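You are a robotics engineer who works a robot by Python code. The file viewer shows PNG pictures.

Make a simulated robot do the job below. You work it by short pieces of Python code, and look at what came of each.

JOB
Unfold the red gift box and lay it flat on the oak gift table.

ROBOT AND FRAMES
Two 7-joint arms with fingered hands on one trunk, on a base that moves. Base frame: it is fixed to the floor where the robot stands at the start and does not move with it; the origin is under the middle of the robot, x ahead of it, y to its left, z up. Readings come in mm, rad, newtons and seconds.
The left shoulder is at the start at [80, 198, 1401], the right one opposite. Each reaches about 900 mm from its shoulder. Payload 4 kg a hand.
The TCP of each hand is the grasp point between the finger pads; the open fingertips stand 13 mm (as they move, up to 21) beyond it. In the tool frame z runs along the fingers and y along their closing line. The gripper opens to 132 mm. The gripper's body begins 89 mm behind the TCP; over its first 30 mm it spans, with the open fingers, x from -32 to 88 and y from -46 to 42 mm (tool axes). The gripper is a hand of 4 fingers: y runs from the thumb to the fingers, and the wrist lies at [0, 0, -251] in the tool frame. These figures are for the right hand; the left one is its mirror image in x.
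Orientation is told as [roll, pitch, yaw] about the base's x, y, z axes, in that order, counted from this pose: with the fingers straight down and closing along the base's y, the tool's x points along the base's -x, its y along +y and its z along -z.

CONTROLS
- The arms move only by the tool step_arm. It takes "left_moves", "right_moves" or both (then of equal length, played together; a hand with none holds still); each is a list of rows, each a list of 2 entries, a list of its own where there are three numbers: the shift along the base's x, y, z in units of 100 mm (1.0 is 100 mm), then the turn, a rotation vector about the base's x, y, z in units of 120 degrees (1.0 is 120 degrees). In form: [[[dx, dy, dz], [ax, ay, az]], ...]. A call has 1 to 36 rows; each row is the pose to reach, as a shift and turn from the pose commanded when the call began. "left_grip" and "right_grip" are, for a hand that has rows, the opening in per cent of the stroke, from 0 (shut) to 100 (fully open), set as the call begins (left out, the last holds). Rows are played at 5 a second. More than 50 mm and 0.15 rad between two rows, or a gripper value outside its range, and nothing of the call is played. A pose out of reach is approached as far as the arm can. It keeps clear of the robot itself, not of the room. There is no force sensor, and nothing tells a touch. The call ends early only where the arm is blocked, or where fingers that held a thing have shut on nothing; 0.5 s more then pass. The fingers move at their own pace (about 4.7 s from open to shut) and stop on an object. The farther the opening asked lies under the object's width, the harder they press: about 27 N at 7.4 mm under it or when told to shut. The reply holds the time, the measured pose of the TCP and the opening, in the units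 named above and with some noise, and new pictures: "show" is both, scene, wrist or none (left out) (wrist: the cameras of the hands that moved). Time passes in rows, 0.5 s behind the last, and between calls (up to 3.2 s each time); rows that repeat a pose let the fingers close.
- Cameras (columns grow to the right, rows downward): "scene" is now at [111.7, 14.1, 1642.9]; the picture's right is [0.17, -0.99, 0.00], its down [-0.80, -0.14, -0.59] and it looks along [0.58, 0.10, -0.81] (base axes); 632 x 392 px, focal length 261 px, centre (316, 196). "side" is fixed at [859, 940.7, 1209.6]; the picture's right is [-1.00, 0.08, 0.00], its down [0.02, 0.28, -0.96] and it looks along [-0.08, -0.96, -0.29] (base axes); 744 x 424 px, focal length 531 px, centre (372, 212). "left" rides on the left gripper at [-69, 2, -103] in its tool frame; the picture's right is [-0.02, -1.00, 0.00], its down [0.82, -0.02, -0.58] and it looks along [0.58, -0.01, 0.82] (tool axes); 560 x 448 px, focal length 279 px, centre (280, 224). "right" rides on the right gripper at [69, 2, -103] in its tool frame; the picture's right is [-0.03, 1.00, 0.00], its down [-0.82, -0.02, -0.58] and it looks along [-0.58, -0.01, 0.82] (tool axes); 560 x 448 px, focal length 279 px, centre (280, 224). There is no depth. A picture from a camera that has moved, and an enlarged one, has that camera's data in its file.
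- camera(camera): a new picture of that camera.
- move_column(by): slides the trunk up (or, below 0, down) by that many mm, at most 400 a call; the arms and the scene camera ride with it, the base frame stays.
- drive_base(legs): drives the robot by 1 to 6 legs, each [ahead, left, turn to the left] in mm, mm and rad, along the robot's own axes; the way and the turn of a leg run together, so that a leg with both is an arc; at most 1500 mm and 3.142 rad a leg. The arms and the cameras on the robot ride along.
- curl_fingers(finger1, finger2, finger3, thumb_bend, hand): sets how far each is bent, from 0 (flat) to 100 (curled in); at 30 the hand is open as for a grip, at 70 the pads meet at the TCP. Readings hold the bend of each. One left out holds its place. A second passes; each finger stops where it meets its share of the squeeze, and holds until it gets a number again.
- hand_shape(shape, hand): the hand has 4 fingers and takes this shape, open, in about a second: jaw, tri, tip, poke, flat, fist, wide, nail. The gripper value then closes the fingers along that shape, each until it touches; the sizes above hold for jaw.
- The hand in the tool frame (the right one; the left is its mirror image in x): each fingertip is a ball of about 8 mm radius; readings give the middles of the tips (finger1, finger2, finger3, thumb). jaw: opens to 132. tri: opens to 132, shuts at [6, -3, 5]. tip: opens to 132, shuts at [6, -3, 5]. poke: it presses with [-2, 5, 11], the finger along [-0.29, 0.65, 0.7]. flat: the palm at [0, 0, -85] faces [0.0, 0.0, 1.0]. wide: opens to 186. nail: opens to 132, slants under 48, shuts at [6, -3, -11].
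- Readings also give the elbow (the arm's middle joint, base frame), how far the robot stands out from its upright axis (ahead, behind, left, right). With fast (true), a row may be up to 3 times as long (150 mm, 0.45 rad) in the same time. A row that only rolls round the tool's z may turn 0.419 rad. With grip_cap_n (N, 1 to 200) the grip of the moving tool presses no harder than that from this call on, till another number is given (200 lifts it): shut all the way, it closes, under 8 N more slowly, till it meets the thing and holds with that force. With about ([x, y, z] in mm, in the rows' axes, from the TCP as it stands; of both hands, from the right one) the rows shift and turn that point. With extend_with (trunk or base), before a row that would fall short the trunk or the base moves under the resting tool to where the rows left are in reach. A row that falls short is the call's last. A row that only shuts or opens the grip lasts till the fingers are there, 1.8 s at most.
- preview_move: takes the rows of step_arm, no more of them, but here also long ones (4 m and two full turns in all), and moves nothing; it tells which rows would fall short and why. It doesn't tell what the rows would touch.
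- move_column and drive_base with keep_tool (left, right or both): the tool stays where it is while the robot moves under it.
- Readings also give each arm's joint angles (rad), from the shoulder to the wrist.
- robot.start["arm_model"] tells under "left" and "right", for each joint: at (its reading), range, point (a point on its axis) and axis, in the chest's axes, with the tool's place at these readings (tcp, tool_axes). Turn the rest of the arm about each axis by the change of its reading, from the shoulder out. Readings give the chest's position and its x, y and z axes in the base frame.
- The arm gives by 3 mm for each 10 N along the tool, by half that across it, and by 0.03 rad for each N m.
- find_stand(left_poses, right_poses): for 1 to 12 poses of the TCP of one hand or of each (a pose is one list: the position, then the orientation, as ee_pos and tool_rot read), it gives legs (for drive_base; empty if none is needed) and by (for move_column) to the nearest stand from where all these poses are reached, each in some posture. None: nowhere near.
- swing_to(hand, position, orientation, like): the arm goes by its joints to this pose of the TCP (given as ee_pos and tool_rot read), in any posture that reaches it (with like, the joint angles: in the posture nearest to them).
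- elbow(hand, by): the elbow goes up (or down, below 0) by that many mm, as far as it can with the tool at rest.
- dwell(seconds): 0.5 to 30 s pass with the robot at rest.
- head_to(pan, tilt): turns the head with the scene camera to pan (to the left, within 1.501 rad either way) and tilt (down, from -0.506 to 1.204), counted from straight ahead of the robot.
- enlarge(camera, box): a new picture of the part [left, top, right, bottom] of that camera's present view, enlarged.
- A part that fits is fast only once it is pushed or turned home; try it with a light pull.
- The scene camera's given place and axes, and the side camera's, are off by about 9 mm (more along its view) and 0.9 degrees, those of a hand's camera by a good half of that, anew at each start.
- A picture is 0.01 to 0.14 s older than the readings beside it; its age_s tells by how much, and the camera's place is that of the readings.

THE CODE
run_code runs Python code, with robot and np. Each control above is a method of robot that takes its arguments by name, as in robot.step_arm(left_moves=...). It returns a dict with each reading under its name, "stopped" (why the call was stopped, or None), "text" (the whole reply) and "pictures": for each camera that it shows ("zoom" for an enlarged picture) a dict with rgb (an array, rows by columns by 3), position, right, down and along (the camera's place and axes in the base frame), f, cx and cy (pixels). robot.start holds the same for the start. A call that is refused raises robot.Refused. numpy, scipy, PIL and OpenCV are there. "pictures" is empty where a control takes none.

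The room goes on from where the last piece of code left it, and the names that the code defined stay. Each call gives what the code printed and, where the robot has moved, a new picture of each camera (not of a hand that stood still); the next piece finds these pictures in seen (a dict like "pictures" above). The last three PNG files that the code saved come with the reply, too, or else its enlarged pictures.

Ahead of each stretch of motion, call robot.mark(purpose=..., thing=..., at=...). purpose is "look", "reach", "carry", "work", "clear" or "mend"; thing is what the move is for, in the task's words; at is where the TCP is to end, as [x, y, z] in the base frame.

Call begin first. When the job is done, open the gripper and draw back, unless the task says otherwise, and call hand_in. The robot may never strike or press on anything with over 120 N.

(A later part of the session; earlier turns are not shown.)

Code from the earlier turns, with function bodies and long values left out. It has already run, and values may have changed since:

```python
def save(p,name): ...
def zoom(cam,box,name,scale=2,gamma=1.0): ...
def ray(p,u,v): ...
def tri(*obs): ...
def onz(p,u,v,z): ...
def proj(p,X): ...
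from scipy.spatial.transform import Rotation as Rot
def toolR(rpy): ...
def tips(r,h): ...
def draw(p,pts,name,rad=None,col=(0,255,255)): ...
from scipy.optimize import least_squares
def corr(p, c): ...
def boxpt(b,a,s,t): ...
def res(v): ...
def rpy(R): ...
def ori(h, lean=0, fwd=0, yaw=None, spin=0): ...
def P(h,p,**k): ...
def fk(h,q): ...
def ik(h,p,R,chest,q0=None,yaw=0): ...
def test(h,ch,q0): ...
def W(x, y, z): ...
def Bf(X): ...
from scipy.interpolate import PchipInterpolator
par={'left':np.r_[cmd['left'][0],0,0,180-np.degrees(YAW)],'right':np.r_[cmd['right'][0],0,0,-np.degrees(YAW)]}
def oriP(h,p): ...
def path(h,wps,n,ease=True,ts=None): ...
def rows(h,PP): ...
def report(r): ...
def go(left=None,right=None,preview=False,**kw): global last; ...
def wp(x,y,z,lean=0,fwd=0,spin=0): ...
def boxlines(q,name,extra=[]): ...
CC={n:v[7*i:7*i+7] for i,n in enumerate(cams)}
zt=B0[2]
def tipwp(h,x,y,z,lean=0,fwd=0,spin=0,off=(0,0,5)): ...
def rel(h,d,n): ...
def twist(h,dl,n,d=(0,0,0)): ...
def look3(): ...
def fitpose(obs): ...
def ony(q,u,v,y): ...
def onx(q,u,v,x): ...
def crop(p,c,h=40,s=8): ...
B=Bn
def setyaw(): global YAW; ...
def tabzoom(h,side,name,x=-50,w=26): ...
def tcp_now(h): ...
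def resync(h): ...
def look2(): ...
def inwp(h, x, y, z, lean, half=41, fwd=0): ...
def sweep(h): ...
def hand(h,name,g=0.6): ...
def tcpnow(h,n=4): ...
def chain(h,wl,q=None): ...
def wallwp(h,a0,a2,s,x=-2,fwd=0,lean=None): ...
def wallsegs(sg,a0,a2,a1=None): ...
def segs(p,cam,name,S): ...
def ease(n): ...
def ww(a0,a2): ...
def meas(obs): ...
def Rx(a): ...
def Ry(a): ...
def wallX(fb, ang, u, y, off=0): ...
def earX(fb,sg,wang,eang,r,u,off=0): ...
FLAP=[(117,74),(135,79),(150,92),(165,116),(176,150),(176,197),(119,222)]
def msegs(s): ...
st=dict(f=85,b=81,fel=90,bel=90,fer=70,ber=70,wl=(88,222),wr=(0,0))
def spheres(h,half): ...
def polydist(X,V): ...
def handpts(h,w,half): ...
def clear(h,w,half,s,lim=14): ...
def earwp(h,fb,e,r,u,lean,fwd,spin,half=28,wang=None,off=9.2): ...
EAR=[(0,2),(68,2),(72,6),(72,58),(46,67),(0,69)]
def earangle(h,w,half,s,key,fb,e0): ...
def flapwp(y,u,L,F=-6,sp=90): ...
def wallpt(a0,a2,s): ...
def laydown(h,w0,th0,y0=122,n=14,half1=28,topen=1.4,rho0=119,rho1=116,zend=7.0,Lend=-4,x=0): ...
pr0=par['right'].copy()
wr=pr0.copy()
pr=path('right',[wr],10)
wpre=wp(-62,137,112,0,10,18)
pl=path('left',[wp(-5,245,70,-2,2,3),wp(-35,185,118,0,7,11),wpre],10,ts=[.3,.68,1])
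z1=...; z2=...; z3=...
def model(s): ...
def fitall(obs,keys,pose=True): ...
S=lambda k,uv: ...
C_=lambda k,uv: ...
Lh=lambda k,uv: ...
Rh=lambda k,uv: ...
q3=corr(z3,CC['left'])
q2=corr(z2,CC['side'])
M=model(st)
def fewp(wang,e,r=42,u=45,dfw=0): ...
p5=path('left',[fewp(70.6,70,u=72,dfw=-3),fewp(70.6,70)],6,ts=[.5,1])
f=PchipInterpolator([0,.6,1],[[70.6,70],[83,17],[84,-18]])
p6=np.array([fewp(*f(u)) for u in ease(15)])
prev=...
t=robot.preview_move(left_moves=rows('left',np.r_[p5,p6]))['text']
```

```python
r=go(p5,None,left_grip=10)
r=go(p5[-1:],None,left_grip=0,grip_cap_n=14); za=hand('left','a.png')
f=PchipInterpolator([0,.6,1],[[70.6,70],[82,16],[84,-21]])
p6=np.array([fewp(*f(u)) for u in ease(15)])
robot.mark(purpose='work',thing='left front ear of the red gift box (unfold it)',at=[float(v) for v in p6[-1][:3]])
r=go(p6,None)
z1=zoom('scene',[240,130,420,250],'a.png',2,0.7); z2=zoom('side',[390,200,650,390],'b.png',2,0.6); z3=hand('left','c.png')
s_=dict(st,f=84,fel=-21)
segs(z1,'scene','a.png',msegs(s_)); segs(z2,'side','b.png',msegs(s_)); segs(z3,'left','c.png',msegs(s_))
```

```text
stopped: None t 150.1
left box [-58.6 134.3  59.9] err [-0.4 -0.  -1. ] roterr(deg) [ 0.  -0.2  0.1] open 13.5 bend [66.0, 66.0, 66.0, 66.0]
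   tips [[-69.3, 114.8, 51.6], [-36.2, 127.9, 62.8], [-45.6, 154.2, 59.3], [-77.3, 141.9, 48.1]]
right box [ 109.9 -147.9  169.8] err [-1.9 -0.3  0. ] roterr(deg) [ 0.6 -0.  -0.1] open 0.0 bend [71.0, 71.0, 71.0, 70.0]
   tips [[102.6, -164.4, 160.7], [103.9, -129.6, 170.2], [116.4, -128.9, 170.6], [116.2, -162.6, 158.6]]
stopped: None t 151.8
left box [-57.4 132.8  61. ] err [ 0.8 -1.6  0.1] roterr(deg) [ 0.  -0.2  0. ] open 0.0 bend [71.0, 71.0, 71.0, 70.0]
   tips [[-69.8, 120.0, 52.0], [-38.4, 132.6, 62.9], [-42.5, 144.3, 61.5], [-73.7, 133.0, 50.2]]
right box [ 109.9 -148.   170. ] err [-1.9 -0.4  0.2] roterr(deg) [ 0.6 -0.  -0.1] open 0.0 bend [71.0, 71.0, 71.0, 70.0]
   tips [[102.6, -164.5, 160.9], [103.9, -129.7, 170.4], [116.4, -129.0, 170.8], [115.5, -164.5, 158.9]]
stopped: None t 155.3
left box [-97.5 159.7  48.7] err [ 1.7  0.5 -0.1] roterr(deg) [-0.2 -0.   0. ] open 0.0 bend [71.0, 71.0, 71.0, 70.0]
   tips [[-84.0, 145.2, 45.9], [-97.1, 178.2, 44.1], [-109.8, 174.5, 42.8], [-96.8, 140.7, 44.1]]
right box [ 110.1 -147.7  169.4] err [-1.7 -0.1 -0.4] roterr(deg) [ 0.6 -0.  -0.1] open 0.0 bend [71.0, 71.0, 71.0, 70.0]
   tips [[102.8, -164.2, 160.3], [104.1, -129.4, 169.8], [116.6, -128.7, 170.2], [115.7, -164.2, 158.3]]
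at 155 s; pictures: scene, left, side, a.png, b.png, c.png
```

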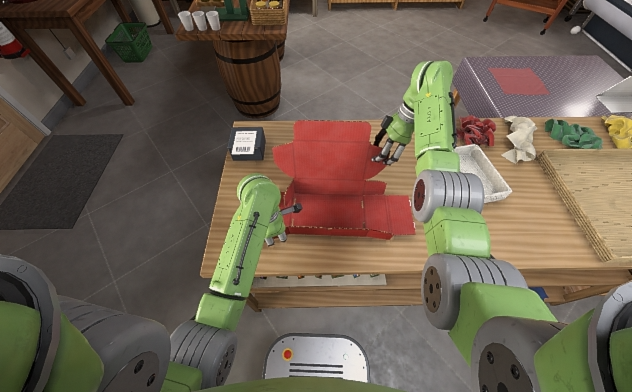

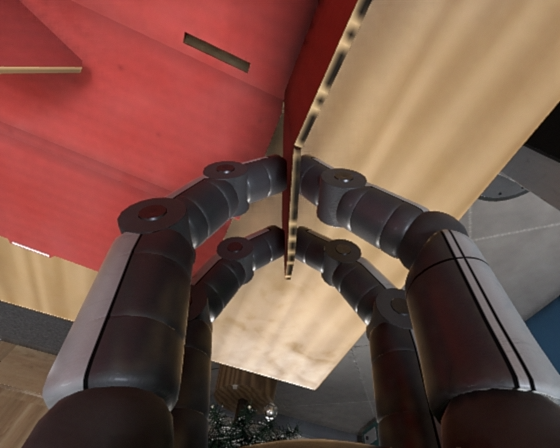

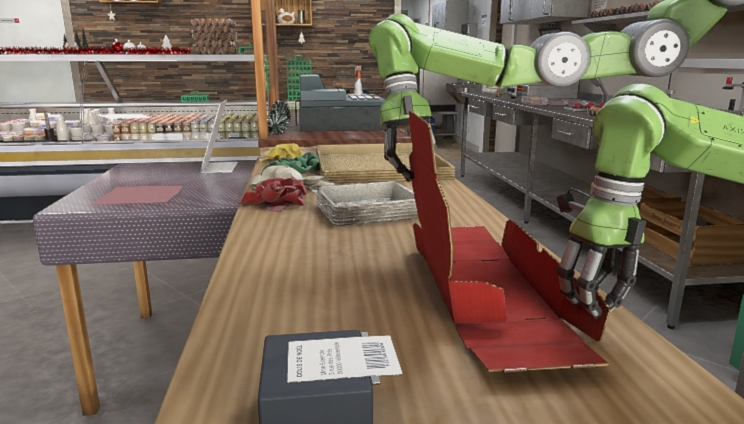

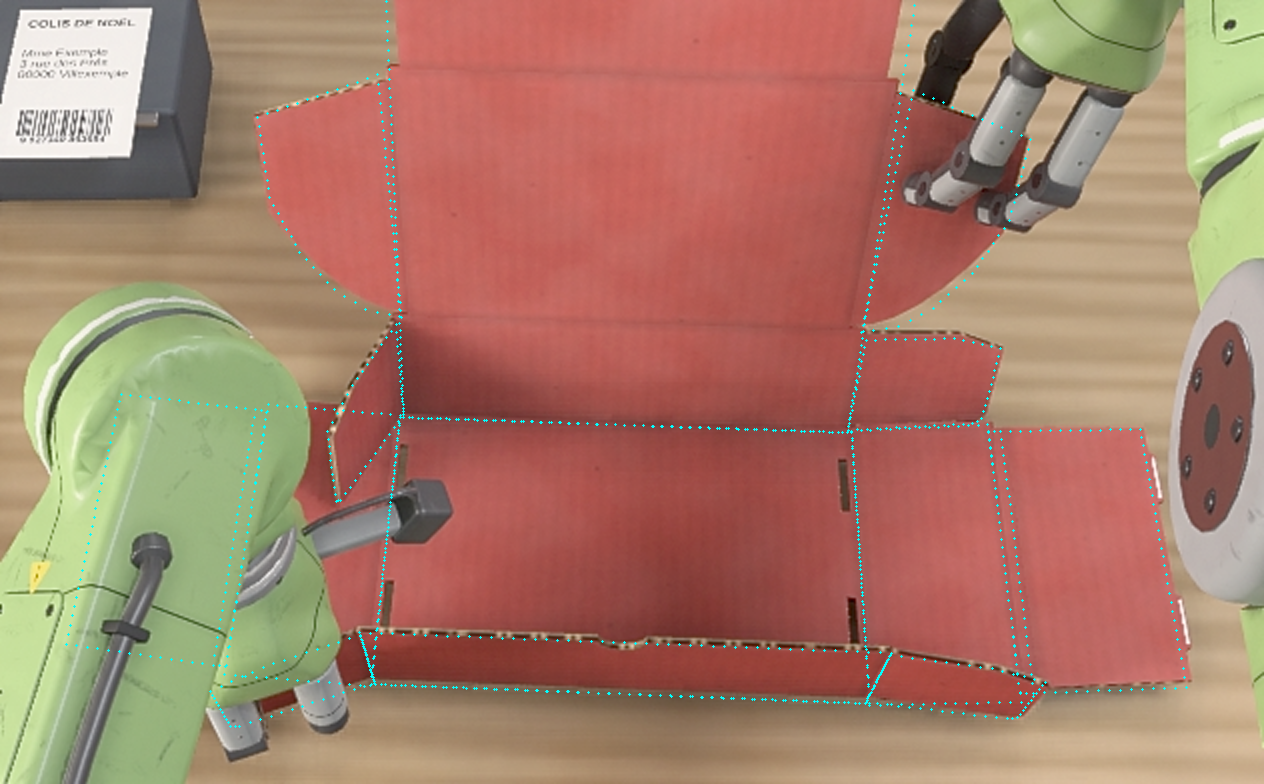

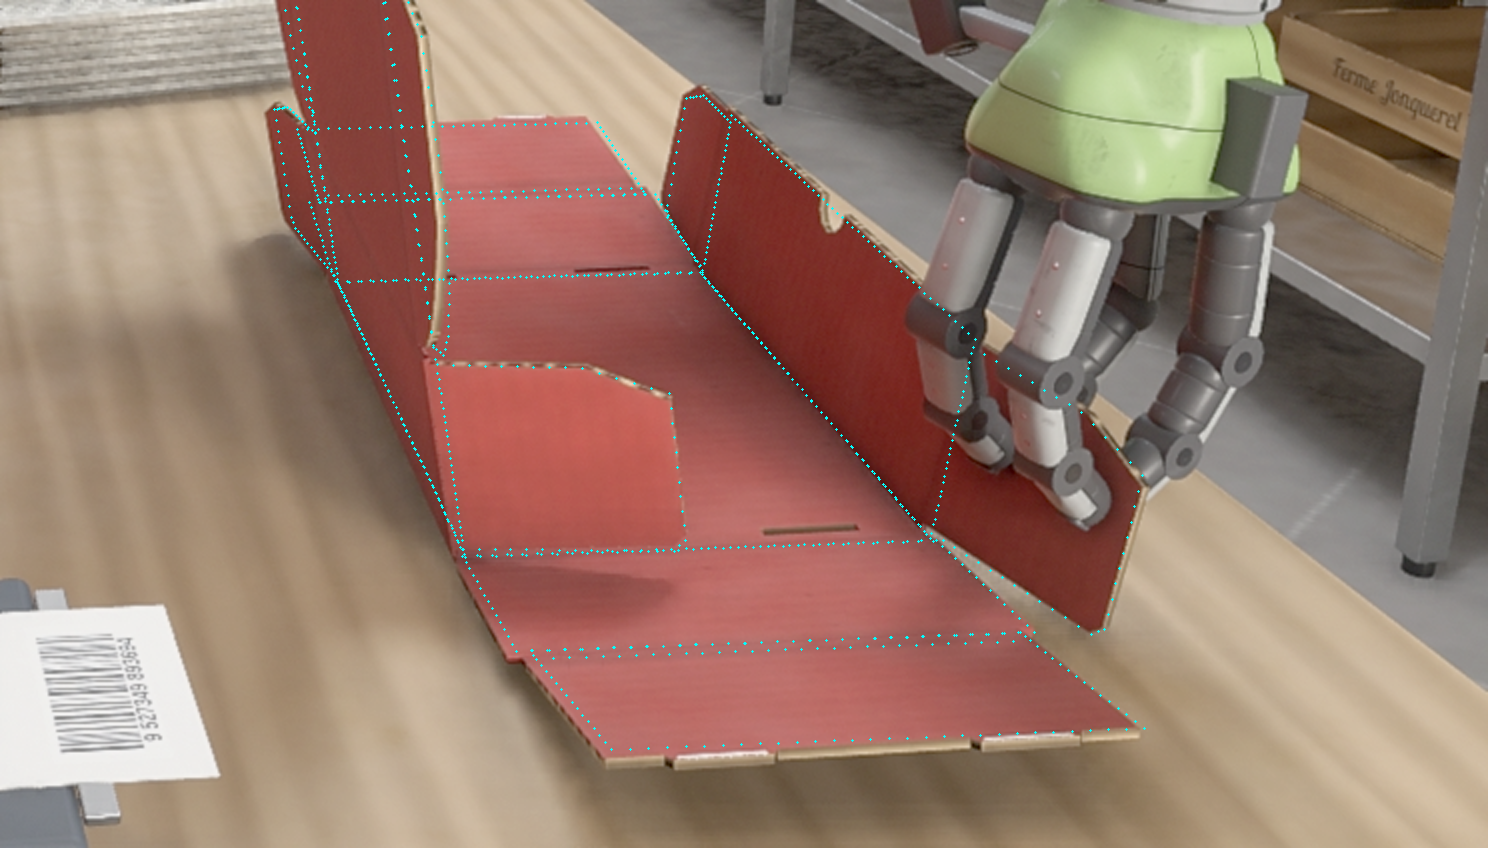

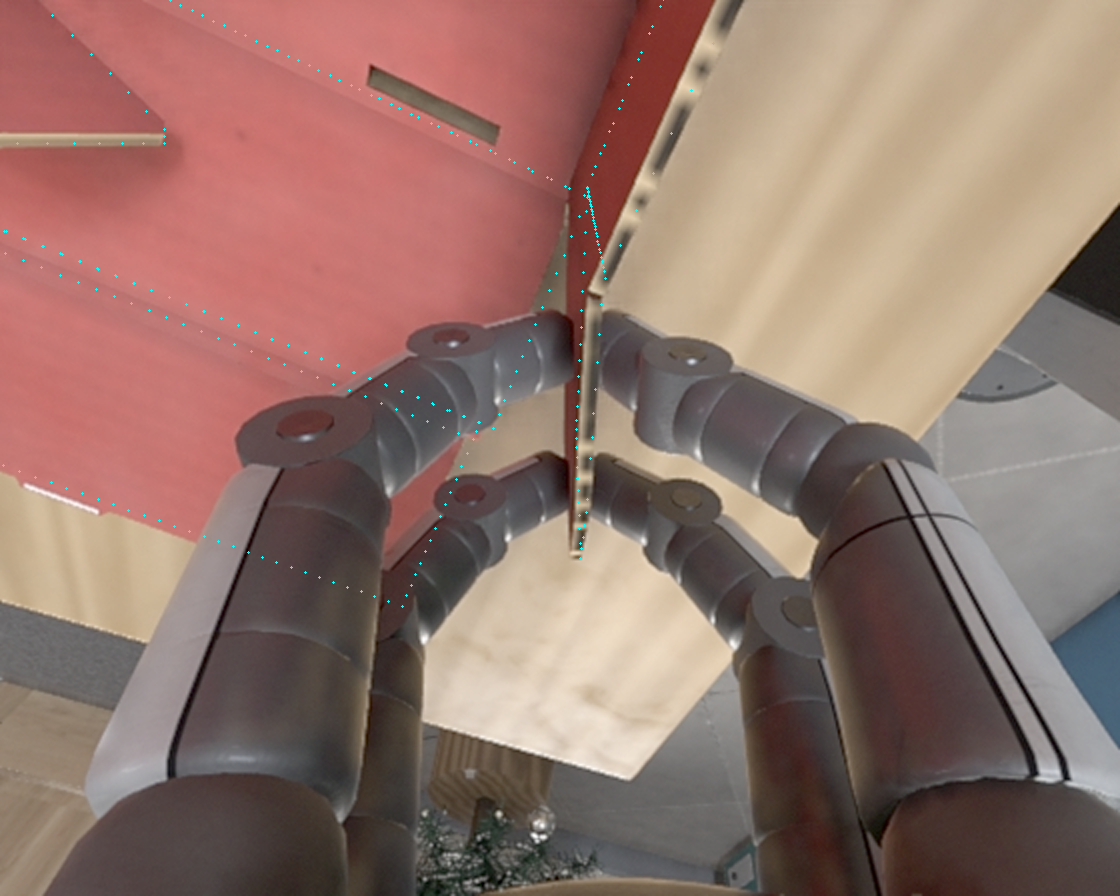

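```python
B[0]+=1.5; B[1]+=1.0
st.update(f=72,fel=-2,b=80,bel=67)
ES=[(77,43,50,6,3,-6),(55,48,54,15,3,-26),(30,53,56,23,2,-51),(5,57,55,24,0,-74),(-21,58,54,23,-3,-87)]
WB=[wp(-96,158,92,0,7,90),wp(-45,150,112,0,6,52),wp(18,147,102,3,4,16)]+[earwp('left',1,*e) for e in ES]
pb=path('left',WB,33,ts=np.cumsum([3.0,4.8,4.6,3.2,2.7,3.3,2.9,2.0])/26.5)
def earangle(h,w,half,s,key,fb,e0):
    X,Rr,N=handpts(h,w,half); sel=np.array([n.startswith('in') for n in N])
    for e in np.arange(e0,-60,-0.5):
        if (polydist(X[sel],model(dict(s,**{key:e}))[key])-Rr[sel]-1.15).min()>-0.3: return e
e=67; prev=par['left']
for i,w in enumerate(pb):
    hf=min(28,9+2.8*(i+1)); e=earangle('left',w,hf,st,'bel',1,e); print(Bf(w[:3]),w[3:],e,round(np.linalg.norm(Rot.from_matrix(oriP('left',w)@oriP('left',prev).T).as_rotvec()),3),clear('left',w,hf,dict(st,bel=e))); prev=w
t=robot.preview_move(left_moves=rows('left',pb))['text']; print(t[:200])
```

```text
[-100.5  158.2   57.3] [  0.    6.2 107.9] 67.0 0.055 front:outF 11, fel:inR -6
[-100.   158.2   66.5] [  0.    6.5 104.3] 67.0 0.062 front:outF 11, fel:outF 1
[-99.2 158.1  75.8] [  0.    6.7 100.3] 67.0 0.07 front:outF 11, fel:outF 3
[-97.9 158.1  84.3] [ 0.   6.9 95.9] 67.0 0.078 fel:outF 9
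[-96.3 158.   91.1] [ 0.  7. 91.] 67.0 0.086 
[-93.4 157.7  95.9] [ 0.   7.  85.5] 67.0 0.095 
[-87.5 156.6 100.7] [ 0.   6.9 79.5] 67.0 0.104 
[-78.8 155.  105. ] [ 0.   6.7 73.1] 67.0 0.113 
[-68.  153.1 108.6] [ 0.   6.5 66.2] 67.0 0.12 
[-56.2 151.3 111.1] [ 0.   6.3 59. ] 67.0 0.125 
[-44.5 150.  112. ] [ 0.   6.  51.7] 67.0 0.128 
[-31.2 149.  111.5] [ 0.2  5.7 44.2] 67.0 0.131 
[-15.4 148.2 110. ] [ 0.8  5.2 36.4] 67.0 0.135 
[  0.2 147.5 107.6] [ 1.6  4.7 28.6] 67.0 0.136 
[ 12.8 147.1 104.5] [ 2.5  4.3 20.9] 67.0 0.134 
[ 19.7 147.1  99.6] [ 3.3  3.9 13.5] 67.0 0.129 
[ 23.5 147.8  83.9] [4.  3.5 6.6] 67.0 0.121 bel:inR 9
[ 26.4 149.2  66.1] [ 4.9  3.1 -0.2] 67.0 0.118 bel:inR 8
[ 29.8 151.2  59. ] [ 6.3  3.  -7.1] 67.0 0.123 bel:inR 7
[ 33.4 158.3  58.6] [  9.3   3.  -14.4] 67.0 0.134 bel:inR 2
[ 37.4 168.2  58.4] [ 13.    3.  -21.6] 60.0 0.14 bel:inR -0
[ 42.3 175.6  57.9] [ 16.1   3.  -28.7] 52.5 0.132 bel:inR -0
[ 48.4 181.8  57.1] [ 18.8   2.8 -35.6] 45.5 0.128 bel:inR 0
[ 55.3 187.1  56.1] [ 21.2   2.5 -42.3] 38.5 0.123 bel:inR 0
[ 62.5 191.4  55.2] [ 22.8   2.1 -48.8] 32.0 0.116 bel:inR 0
[ 70.  194.6  54.4] [ 23.3   1.7 -55.2] 26.0 0.112 bel:inR 0
[ 77.8 197.5  53.8] [ 23.7   1.3 -61.5] 20.0 0.11 bel:inR -0
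[ 85.9 199.7  53.1] [ 23.9   0.8 -67.4] 13.5 0.103 bel:inR -0
[ 94.1 200.8  52.4] [ 24.    0.2 -72.6] 7.0 0.091 bel:inR 0, flapl:aux 14
[102.5 200.7  51.5] [ 23.9  -0.5 -77. ] 0.5 0.078 bel:inR -0, flapl:aux 12
[111.1 199.9  50.3] [ 23.7  -1.3 -80.9] -7.0 0.068 bel:inR 0, flapl:aux 12
[119.6 198.5  49.1] [ 23.4  -2.2 -84.2] -14.0 0.06 bel:inR -0, flapl:aux 13
[127.6 196.7  47.9] [ 23.  -3. -87.] -21.0 0.052 bel:inR 0
every row is in reach
left fingertips at the last pose, as now bent (base frame): [[715.0, 329.0, 859.0], [717.0, 296.0, 873.0], [731.0, 296.0, 873.0], [728.0, 329.0, 858.0]]
at 155 s; pictures: scene, side
```

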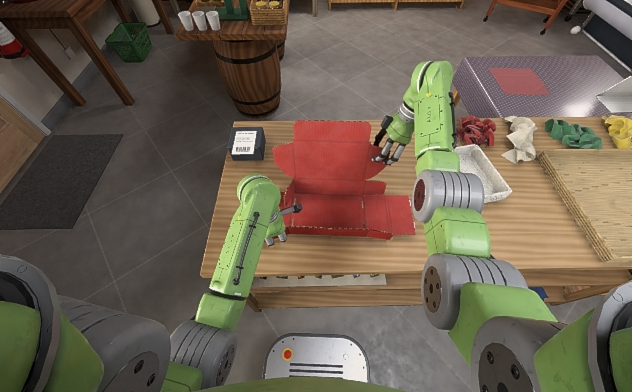

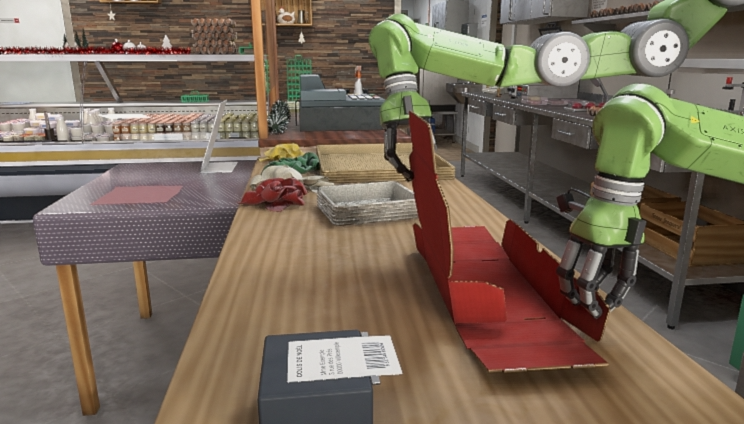

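```python
w0=par['left'].copy(); w0[2]+=1.5; w0[5]-=1
pb2=np.r_[[w0],pb]
robot.mark(purpose='work',thing='left back ear of the red gift box (unfold it)',at=[float(v) for v in pb[-1][:3]])
r=go(pb2,None,left_grip=30)
z1=zoom('scene',[240,130,420,250],'a.png',2,0.7); z2=zoom('side',[360,200,650,400],'b.png',2,0.6); z3=hand('left','c.png')
s_=dict(st,bel=-21)
segs(z1,'scene','a.png',msegs(s_)); segs(z2,'side','b.png',msegs(s_)); segs(z3,'left','c.png',msegs(s_))
```

```text
stopped: None t 162.5
left box [132.  198.6  46.5] err [ 4.4  1.8 -1.4] roterr(deg) [-0.4  0.4 -0.1] open 39.8 bend [58.0, 58.0, 58.0, 58.0]
   tips [[103.0, 213.0, 36.6], [104.2, 179.3, 50.6], [160.4, 180.2, 46.3], [158.1, 214.0, 32.8]]
right box [ 108.8 -148.9  169.6] err [-1.5 -0.3 -0.2] roterr(deg) [ 0.6  0.1 -0.2] open 0.0 bend [71.0, 71.0, 71.0, 70.0]
   tips [[101.5, -165.4, 160.5], [102.8, -130.6, 170.0], [116.4, -130.4, 170.2], [114.4, -165.4, 158.5]]
at 163 s; pictures: scene, left, side, a.png, b.png, c.png
```

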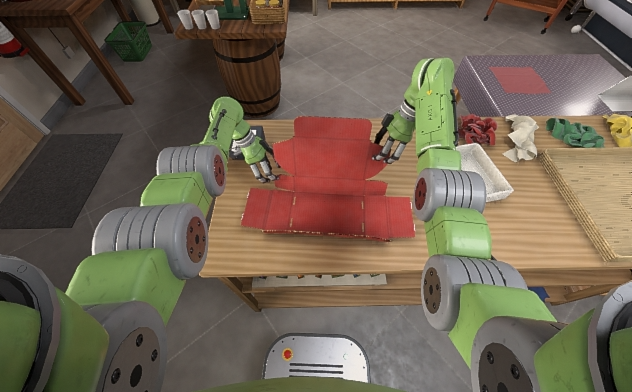

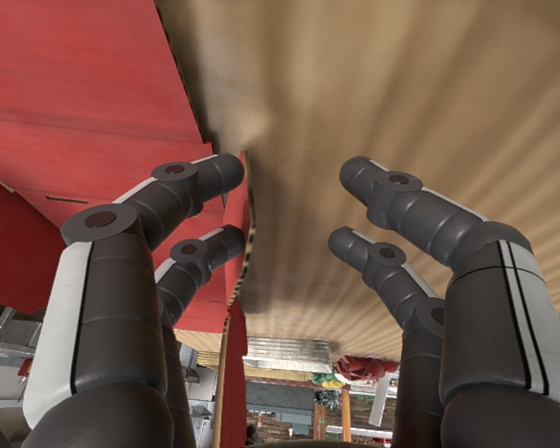

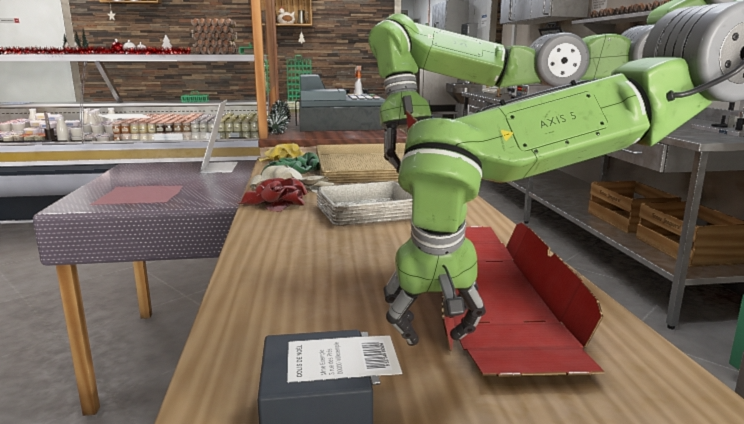

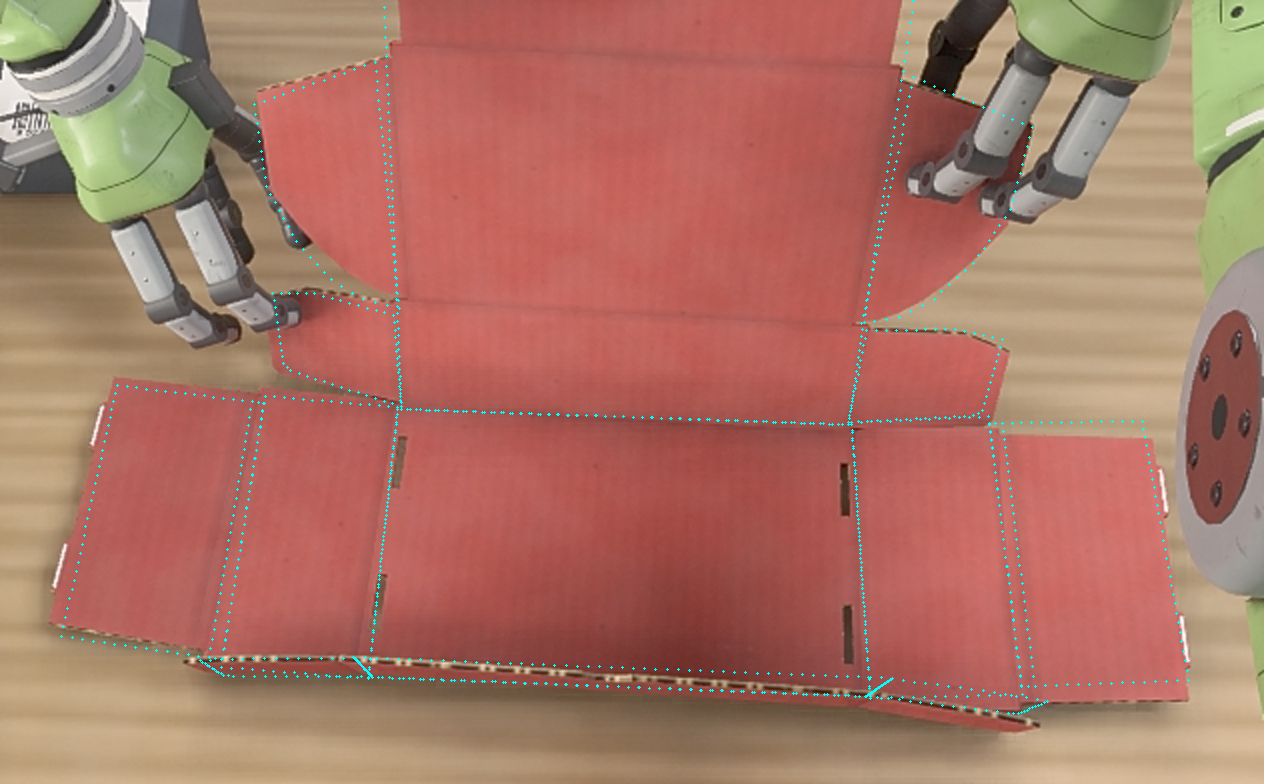

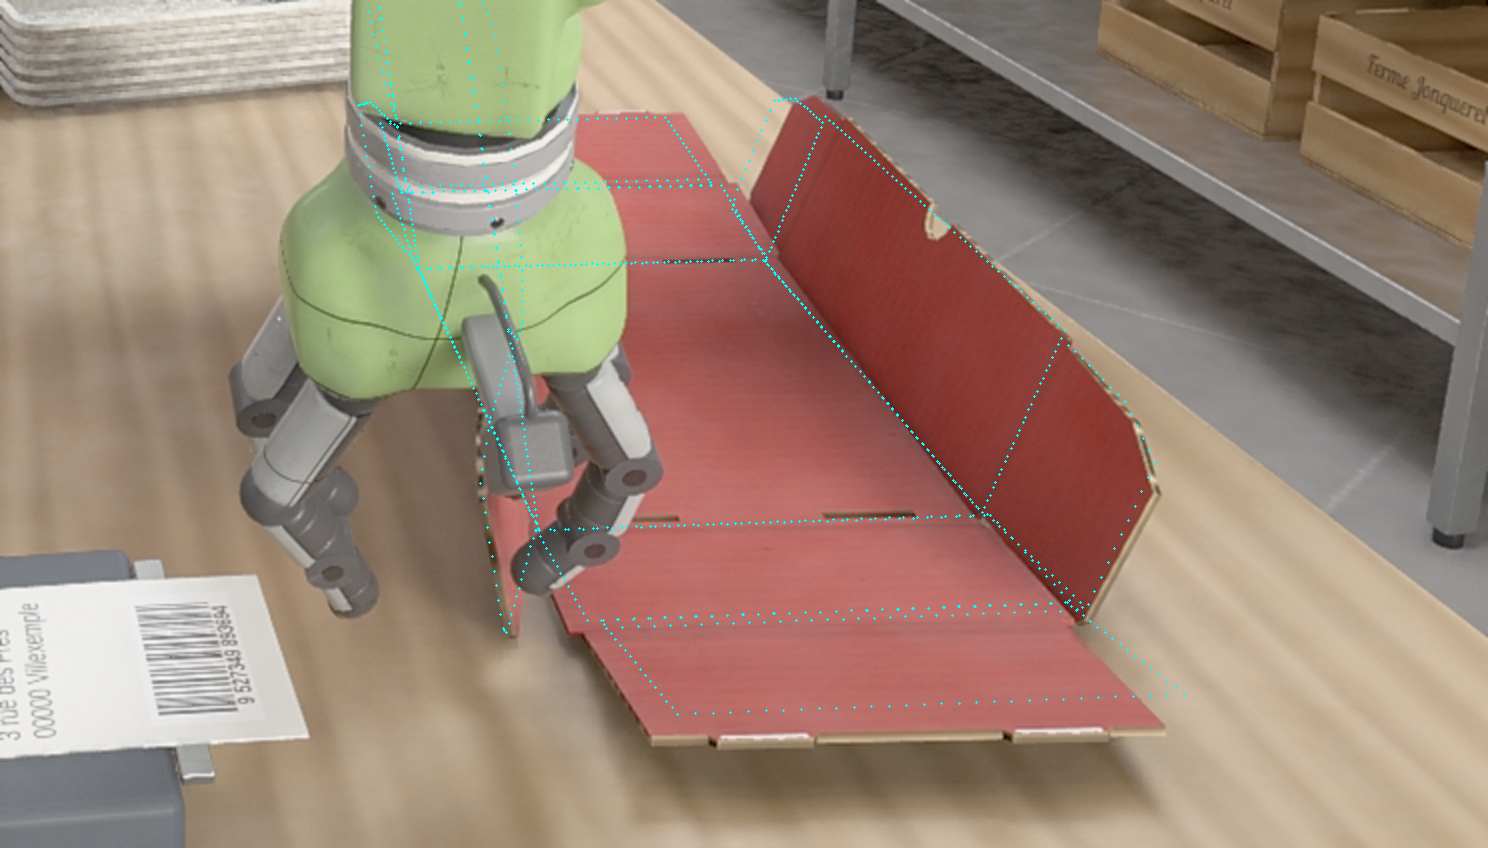

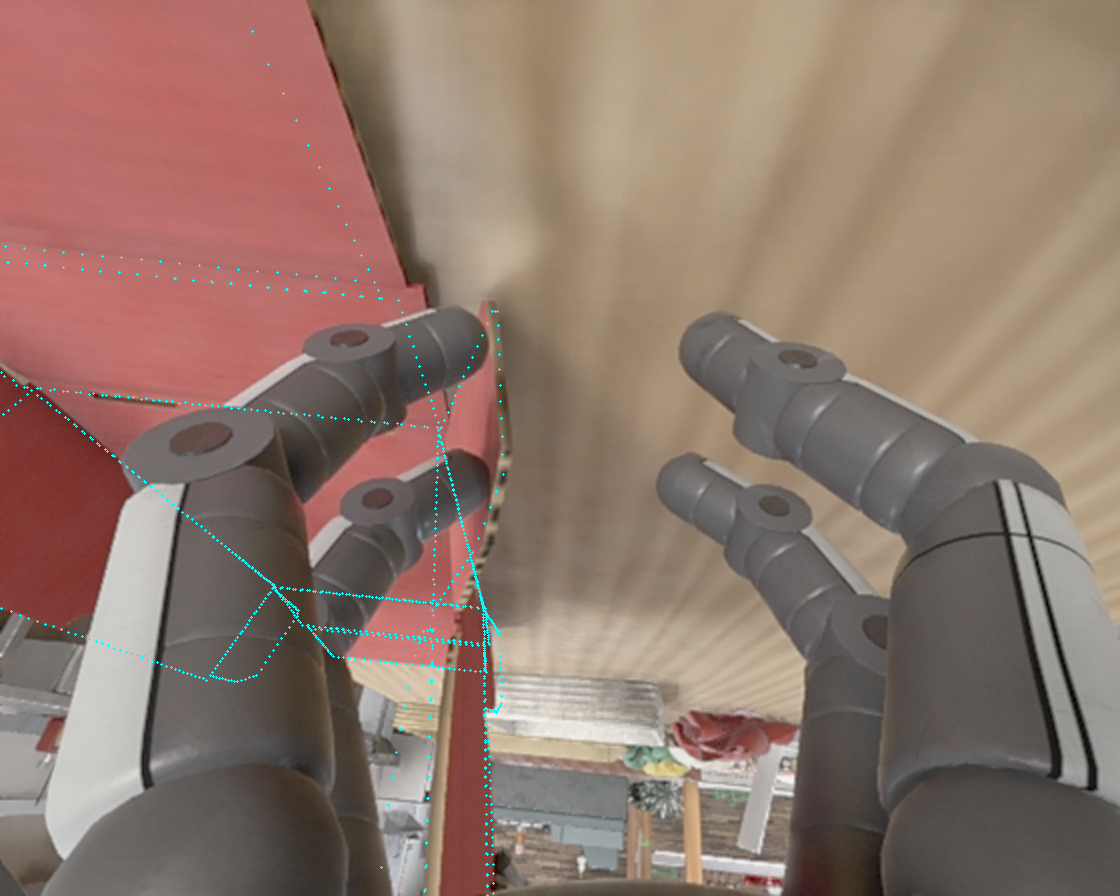

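```python
st['bel']=-18
fitall([S(('ol',2),(567,633)),S(('ol',3),(1075,626)),S(('il',2),(651,740)),S(('il',3),(1166,731)),S(('fel',3),(1158,490)),S(('ir',3),(683,113)),S(('or',3),(737,183)),S(('fer',3),(797,103)),
 Lh(('ol',2),(424,285)),Lh(('bel',2),(490,303)),
 C_(('ir',3),(1188,699)),C_(('ir',2),(1152,439)),C_(('or',2),(1000,430)),C_(('il',2),(115,378)),C_(('il',3),(51,624)),C_(('fel',3),(186,661)),C_(('fer',3),(1039,725)),C_(('ber',3),(1008,351)),C_(('flapr',5),(1031,124)),C_(('flapl',5),(258,91))],['f','b','fel','bel','fer','ber','wl','wr'])
print({k:float(v[:,2].max().round(1)) for k,v in model(st).items()})
print(tcpnow('left',8),Bf(par['left'][:3]))
ze=zoom('scene',[190,190,450,350],'a.png',2,0.8); zf=zoom('side',[440,150,744,424],'b.png',2,0.8)
```

```text
pose [590.6 122.1] -2.76 {'f': 64.4, 'b': 77.6, 'fel': 0.1, 'bel': -14.9, 'fer': -0.7, 'ber': -5.0, 'wl': [1.3, 9.4], 'wr': [9.8, 8.0]} 
res [ 0.9  0.5 -1.5 -0.3 -0.6 -0.4 -0.5 -0.9  1.2 -3.9  2.8  0.9  1.5  1.   0.5  1.7 -0.8  0.9 -0.1  1.1 -3.1 -1.  -3.7 -2.4 -5.4 -1.8  3.1  1.4  2.6  1.6  0.7 -0.2 -1.6
 -1.2 -1.9  0.3  1.1  1.9  1.5 -2. ]
{'floor': 1.2, 'front': 66.1, 'back': 284.3, 'fel': 63.4, 'bel': 68.5, 'flapl': 217.9, 'ol': 3.1, 'sl': 3.7, 'il': 15.2, 'fer': 63.4, 'ber': 68.5, 'flapr': 217.9, 'or': 13.7, 'sr': 14.7, 'ir': 24.6}
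[126.1 201.7  47.6] [122.2 198.2  47.9]
at 163 s; pictures: a.png, b.png
```

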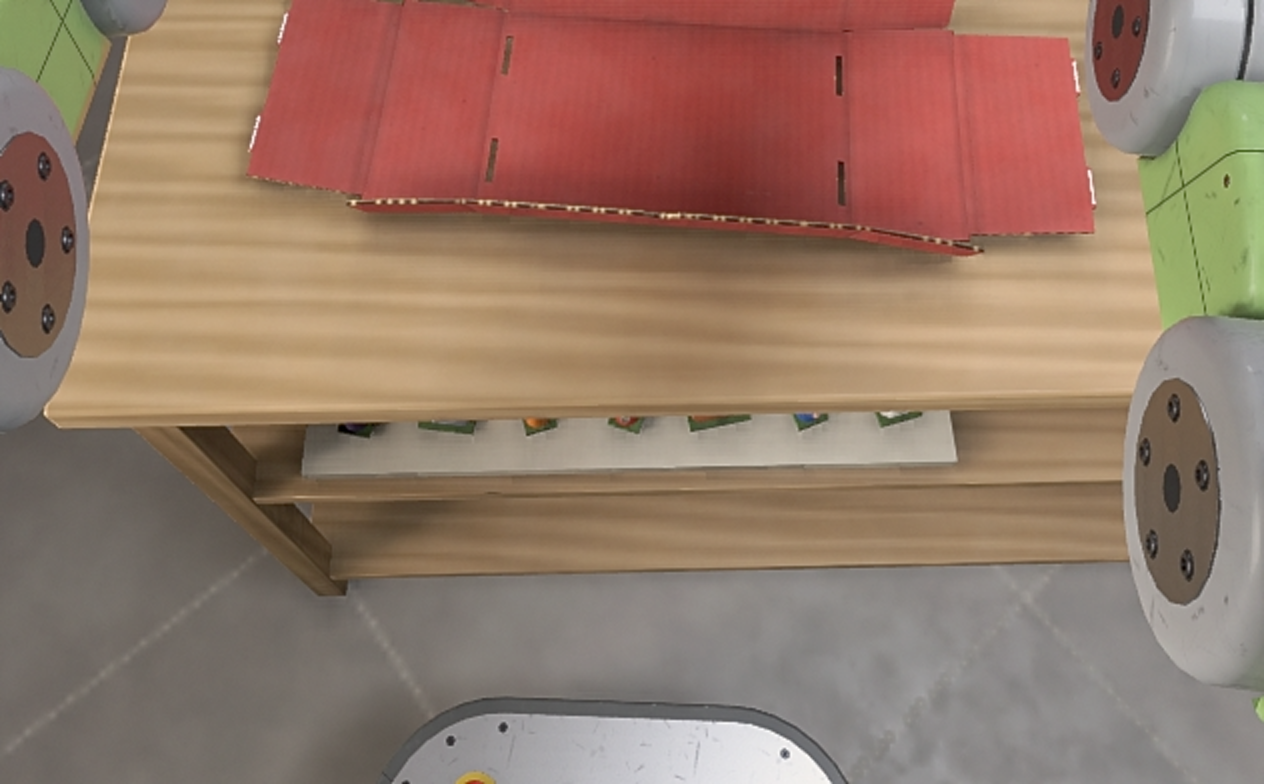

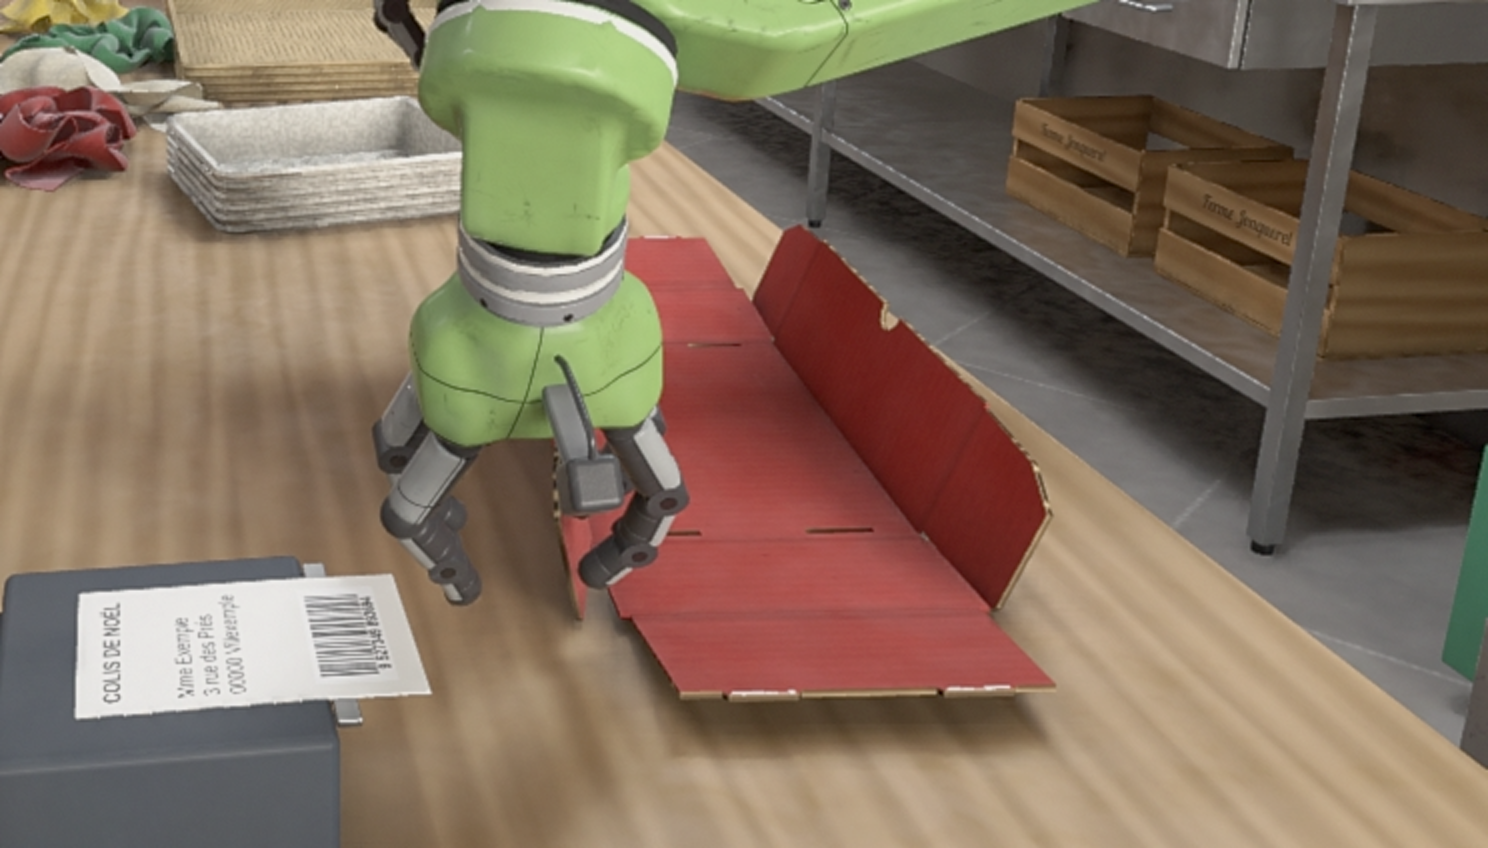

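```python
qe=corr(ze,CC['scene']); qf=corr(zf,CC['side'])
E1=np.array([onz(qe,*uv,zt) for uv in[(46,414),(300,409),(640,402),(900,397),(1140,392)]]); E2=np.array([onz(qf,*uv,zt) for uv in[(670,145),(800,244),(1000,397),(1200,550),(1400,702),(1487,769)]])
print(E1,E2)
for E in(E1,E2): c=np.polyfit(E[:,1],E[:,0],1); print('edge x at y=120',np.polyval(c,120),'yaw',-np.degrees(np.arctan(c[0])))
def flapwp(y,u,L,F=-8,sp=-90): return tipwp('left',*wallX(1,st['b'],u,y),L,F,sp,off=(0,0,4.5))
st['b']=78.3; st['bel']=3
WF=[flapwp(213,88,22,-5,-88),flapwp(198,146,21,-8),flapwp(149,166,21,-9)]
pf=path('left',WF,9,ts=[.33,.68,1])
for i,w in enumerate(pf): print(Bf(w[:3]),w[3:],clear('left',w,max(19,28-2.8*(i+1)),st,20))
t=robot.preview_move(left_moves=rows('left',pf))['text']; print(t[:100])
segs(z3,'left','c.png',msegs(st))
```

```text
[[ 377.   494.9  822.1]
 [ 384.4  342.5  822.1]
 [ 394.6  137.8  822.1]
 [ 402.2  -19.1  822.1]
 [ 409.4 -164.3  822.1]] [[ 431.  -491.7  822.1]
 [ 415.6 -199.   822.1]
 [ 401.1   87.5  822.1]
 [ 391.9  269.6  822.1]
 [ 385.   395.   822.1]
 [ 383.   438.8  822.1]]
edge x at y=120 395.4044863484902 yaw 2.8099879003208
edge x at y=120 399.37863934300464 yaw 2.947218214156635
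[113.2 204.6  56.9] [ 22.8  -3.4 -85.8] bel:inR -8, flapl:aux 13
[103.6 210.9  69.8] [ 22.5  -4.  -86.8] bel:inR 6, flapl:aux 19
[ 97.6 214.5  86.6] [ 22.1  -4.8 -87.8] 
[ 99.4 213.1 108.4] [ 21.7  -5.9 -88.8] 
[105.8 206.7 133.8] [ 21.2  -7.2 -89.7] flapl:outR 13
[109.5 197.7 150.4] [ 21.   -8.1 -90. ] flapl:outR 8
[111.2 182.9 160.1] [ 21.   -8.6 -90. ] flapl:outR 8
[112.5 165.4 165.8] [ 21.   -8.9 -90. ] flapl:outR 8
[113.4 150.6 167.9] [ 21.  -9. -90.] back:outR 14, flapl:inF 8
every row is in reach
left fingertips at the last pose, as now bent (base frame): [[685.0, 285.0, 98
at 163 s; pictures: scene, side, c.png
```

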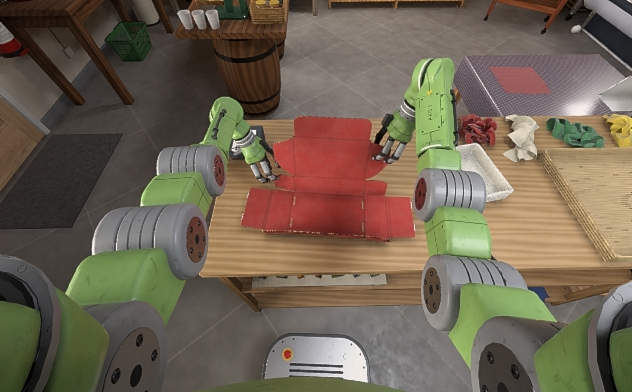

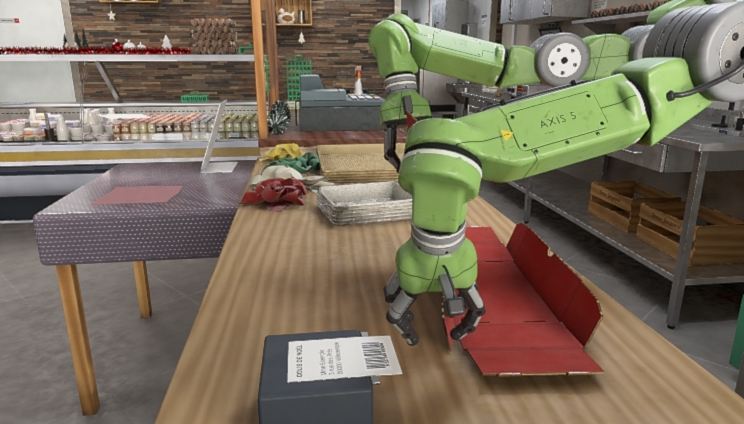

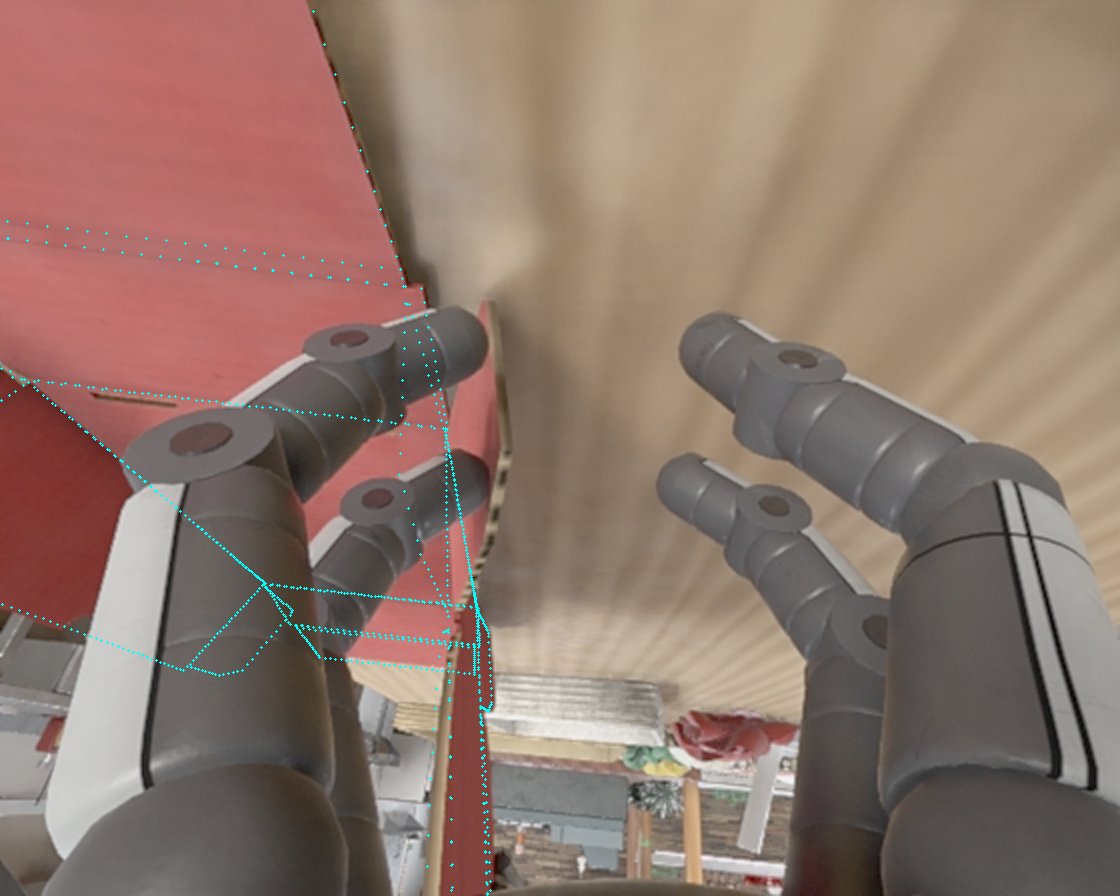

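```python
pf[:,0]-=np.linspace(0.3,2.5,len(pf)); pf[:,1]-=np.linspace(0.2,1.5,len(pf))
robot.mark(purpose='reach',thing='lid of the red gift box (take it by its left flap)',at=[float(v) for v in pf[-1][:3]])
r=go(pf,None,left_grip=17); za=hand('left','b.png')
r=go(pf[-1:],None,left_grip=0,grip_cap_n=22)
z1=zoom('scene',[235,115,425,250],'a.png',2,0.7); z3=hand('left','c.png')
```

```text
stopped: None t 164.8
left box [113.5 148.6 166.6] err [ 2.5 -0.5 -1.2] roterr(deg) [-0.4  0.1  0.2] open 22.6 bend [63.0, 63.0, 63.0, 63.0]
   tips [[95.1, 164.1, 157.9], [94.0, 130.8, 170.7], [131.5, 128.0, 166.2], [131.3, 162.9, 153.4]]
right box [ 115.  -147.7  169.6] err [-1.6 -0.2 -0.2] roterr(deg) [ 0.6 -0.1 -0.2] open 0.0 bend [71.0, 71.0, 71.0, 70.0]
   tips [[108.3, -164.6, 160.5], [108.4, -129.7, 170.0], [120.1, -128.5, 170.1], [121.2, -162.9, 159.3]]
stopped: None t 166.7
left box [111.2 149.8 165.2] err [ 0.3  0.8 -2.6] roterr(deg) [-0.5  0.2  0.3] open 0.9 bend [71.0, 71.0, 71.0, 70.0]
   tips [[103.8, 165.4, 156.1], [104.6, 131.7, 167.9], [118.3, 131.8, 166.4], [116.5, 165.2, 154.0]]
right box [ 115.4 -147.2  169.8] err [-1.2  0.3  0. ] roterr(deg) [ 0.6 -0.1 -0.2] open 0.0 bend [71.0, 71.0, 71.0, 70.0]
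   tips [[108.7, -164.0, 160.7], [108.8, -129.1, 170.2], [120.5, -128.0, 170.3], [121.6, -162.4, 159.5]]
at 167 s; pictures: scene, left, side, b.png, a.png, c.png
```

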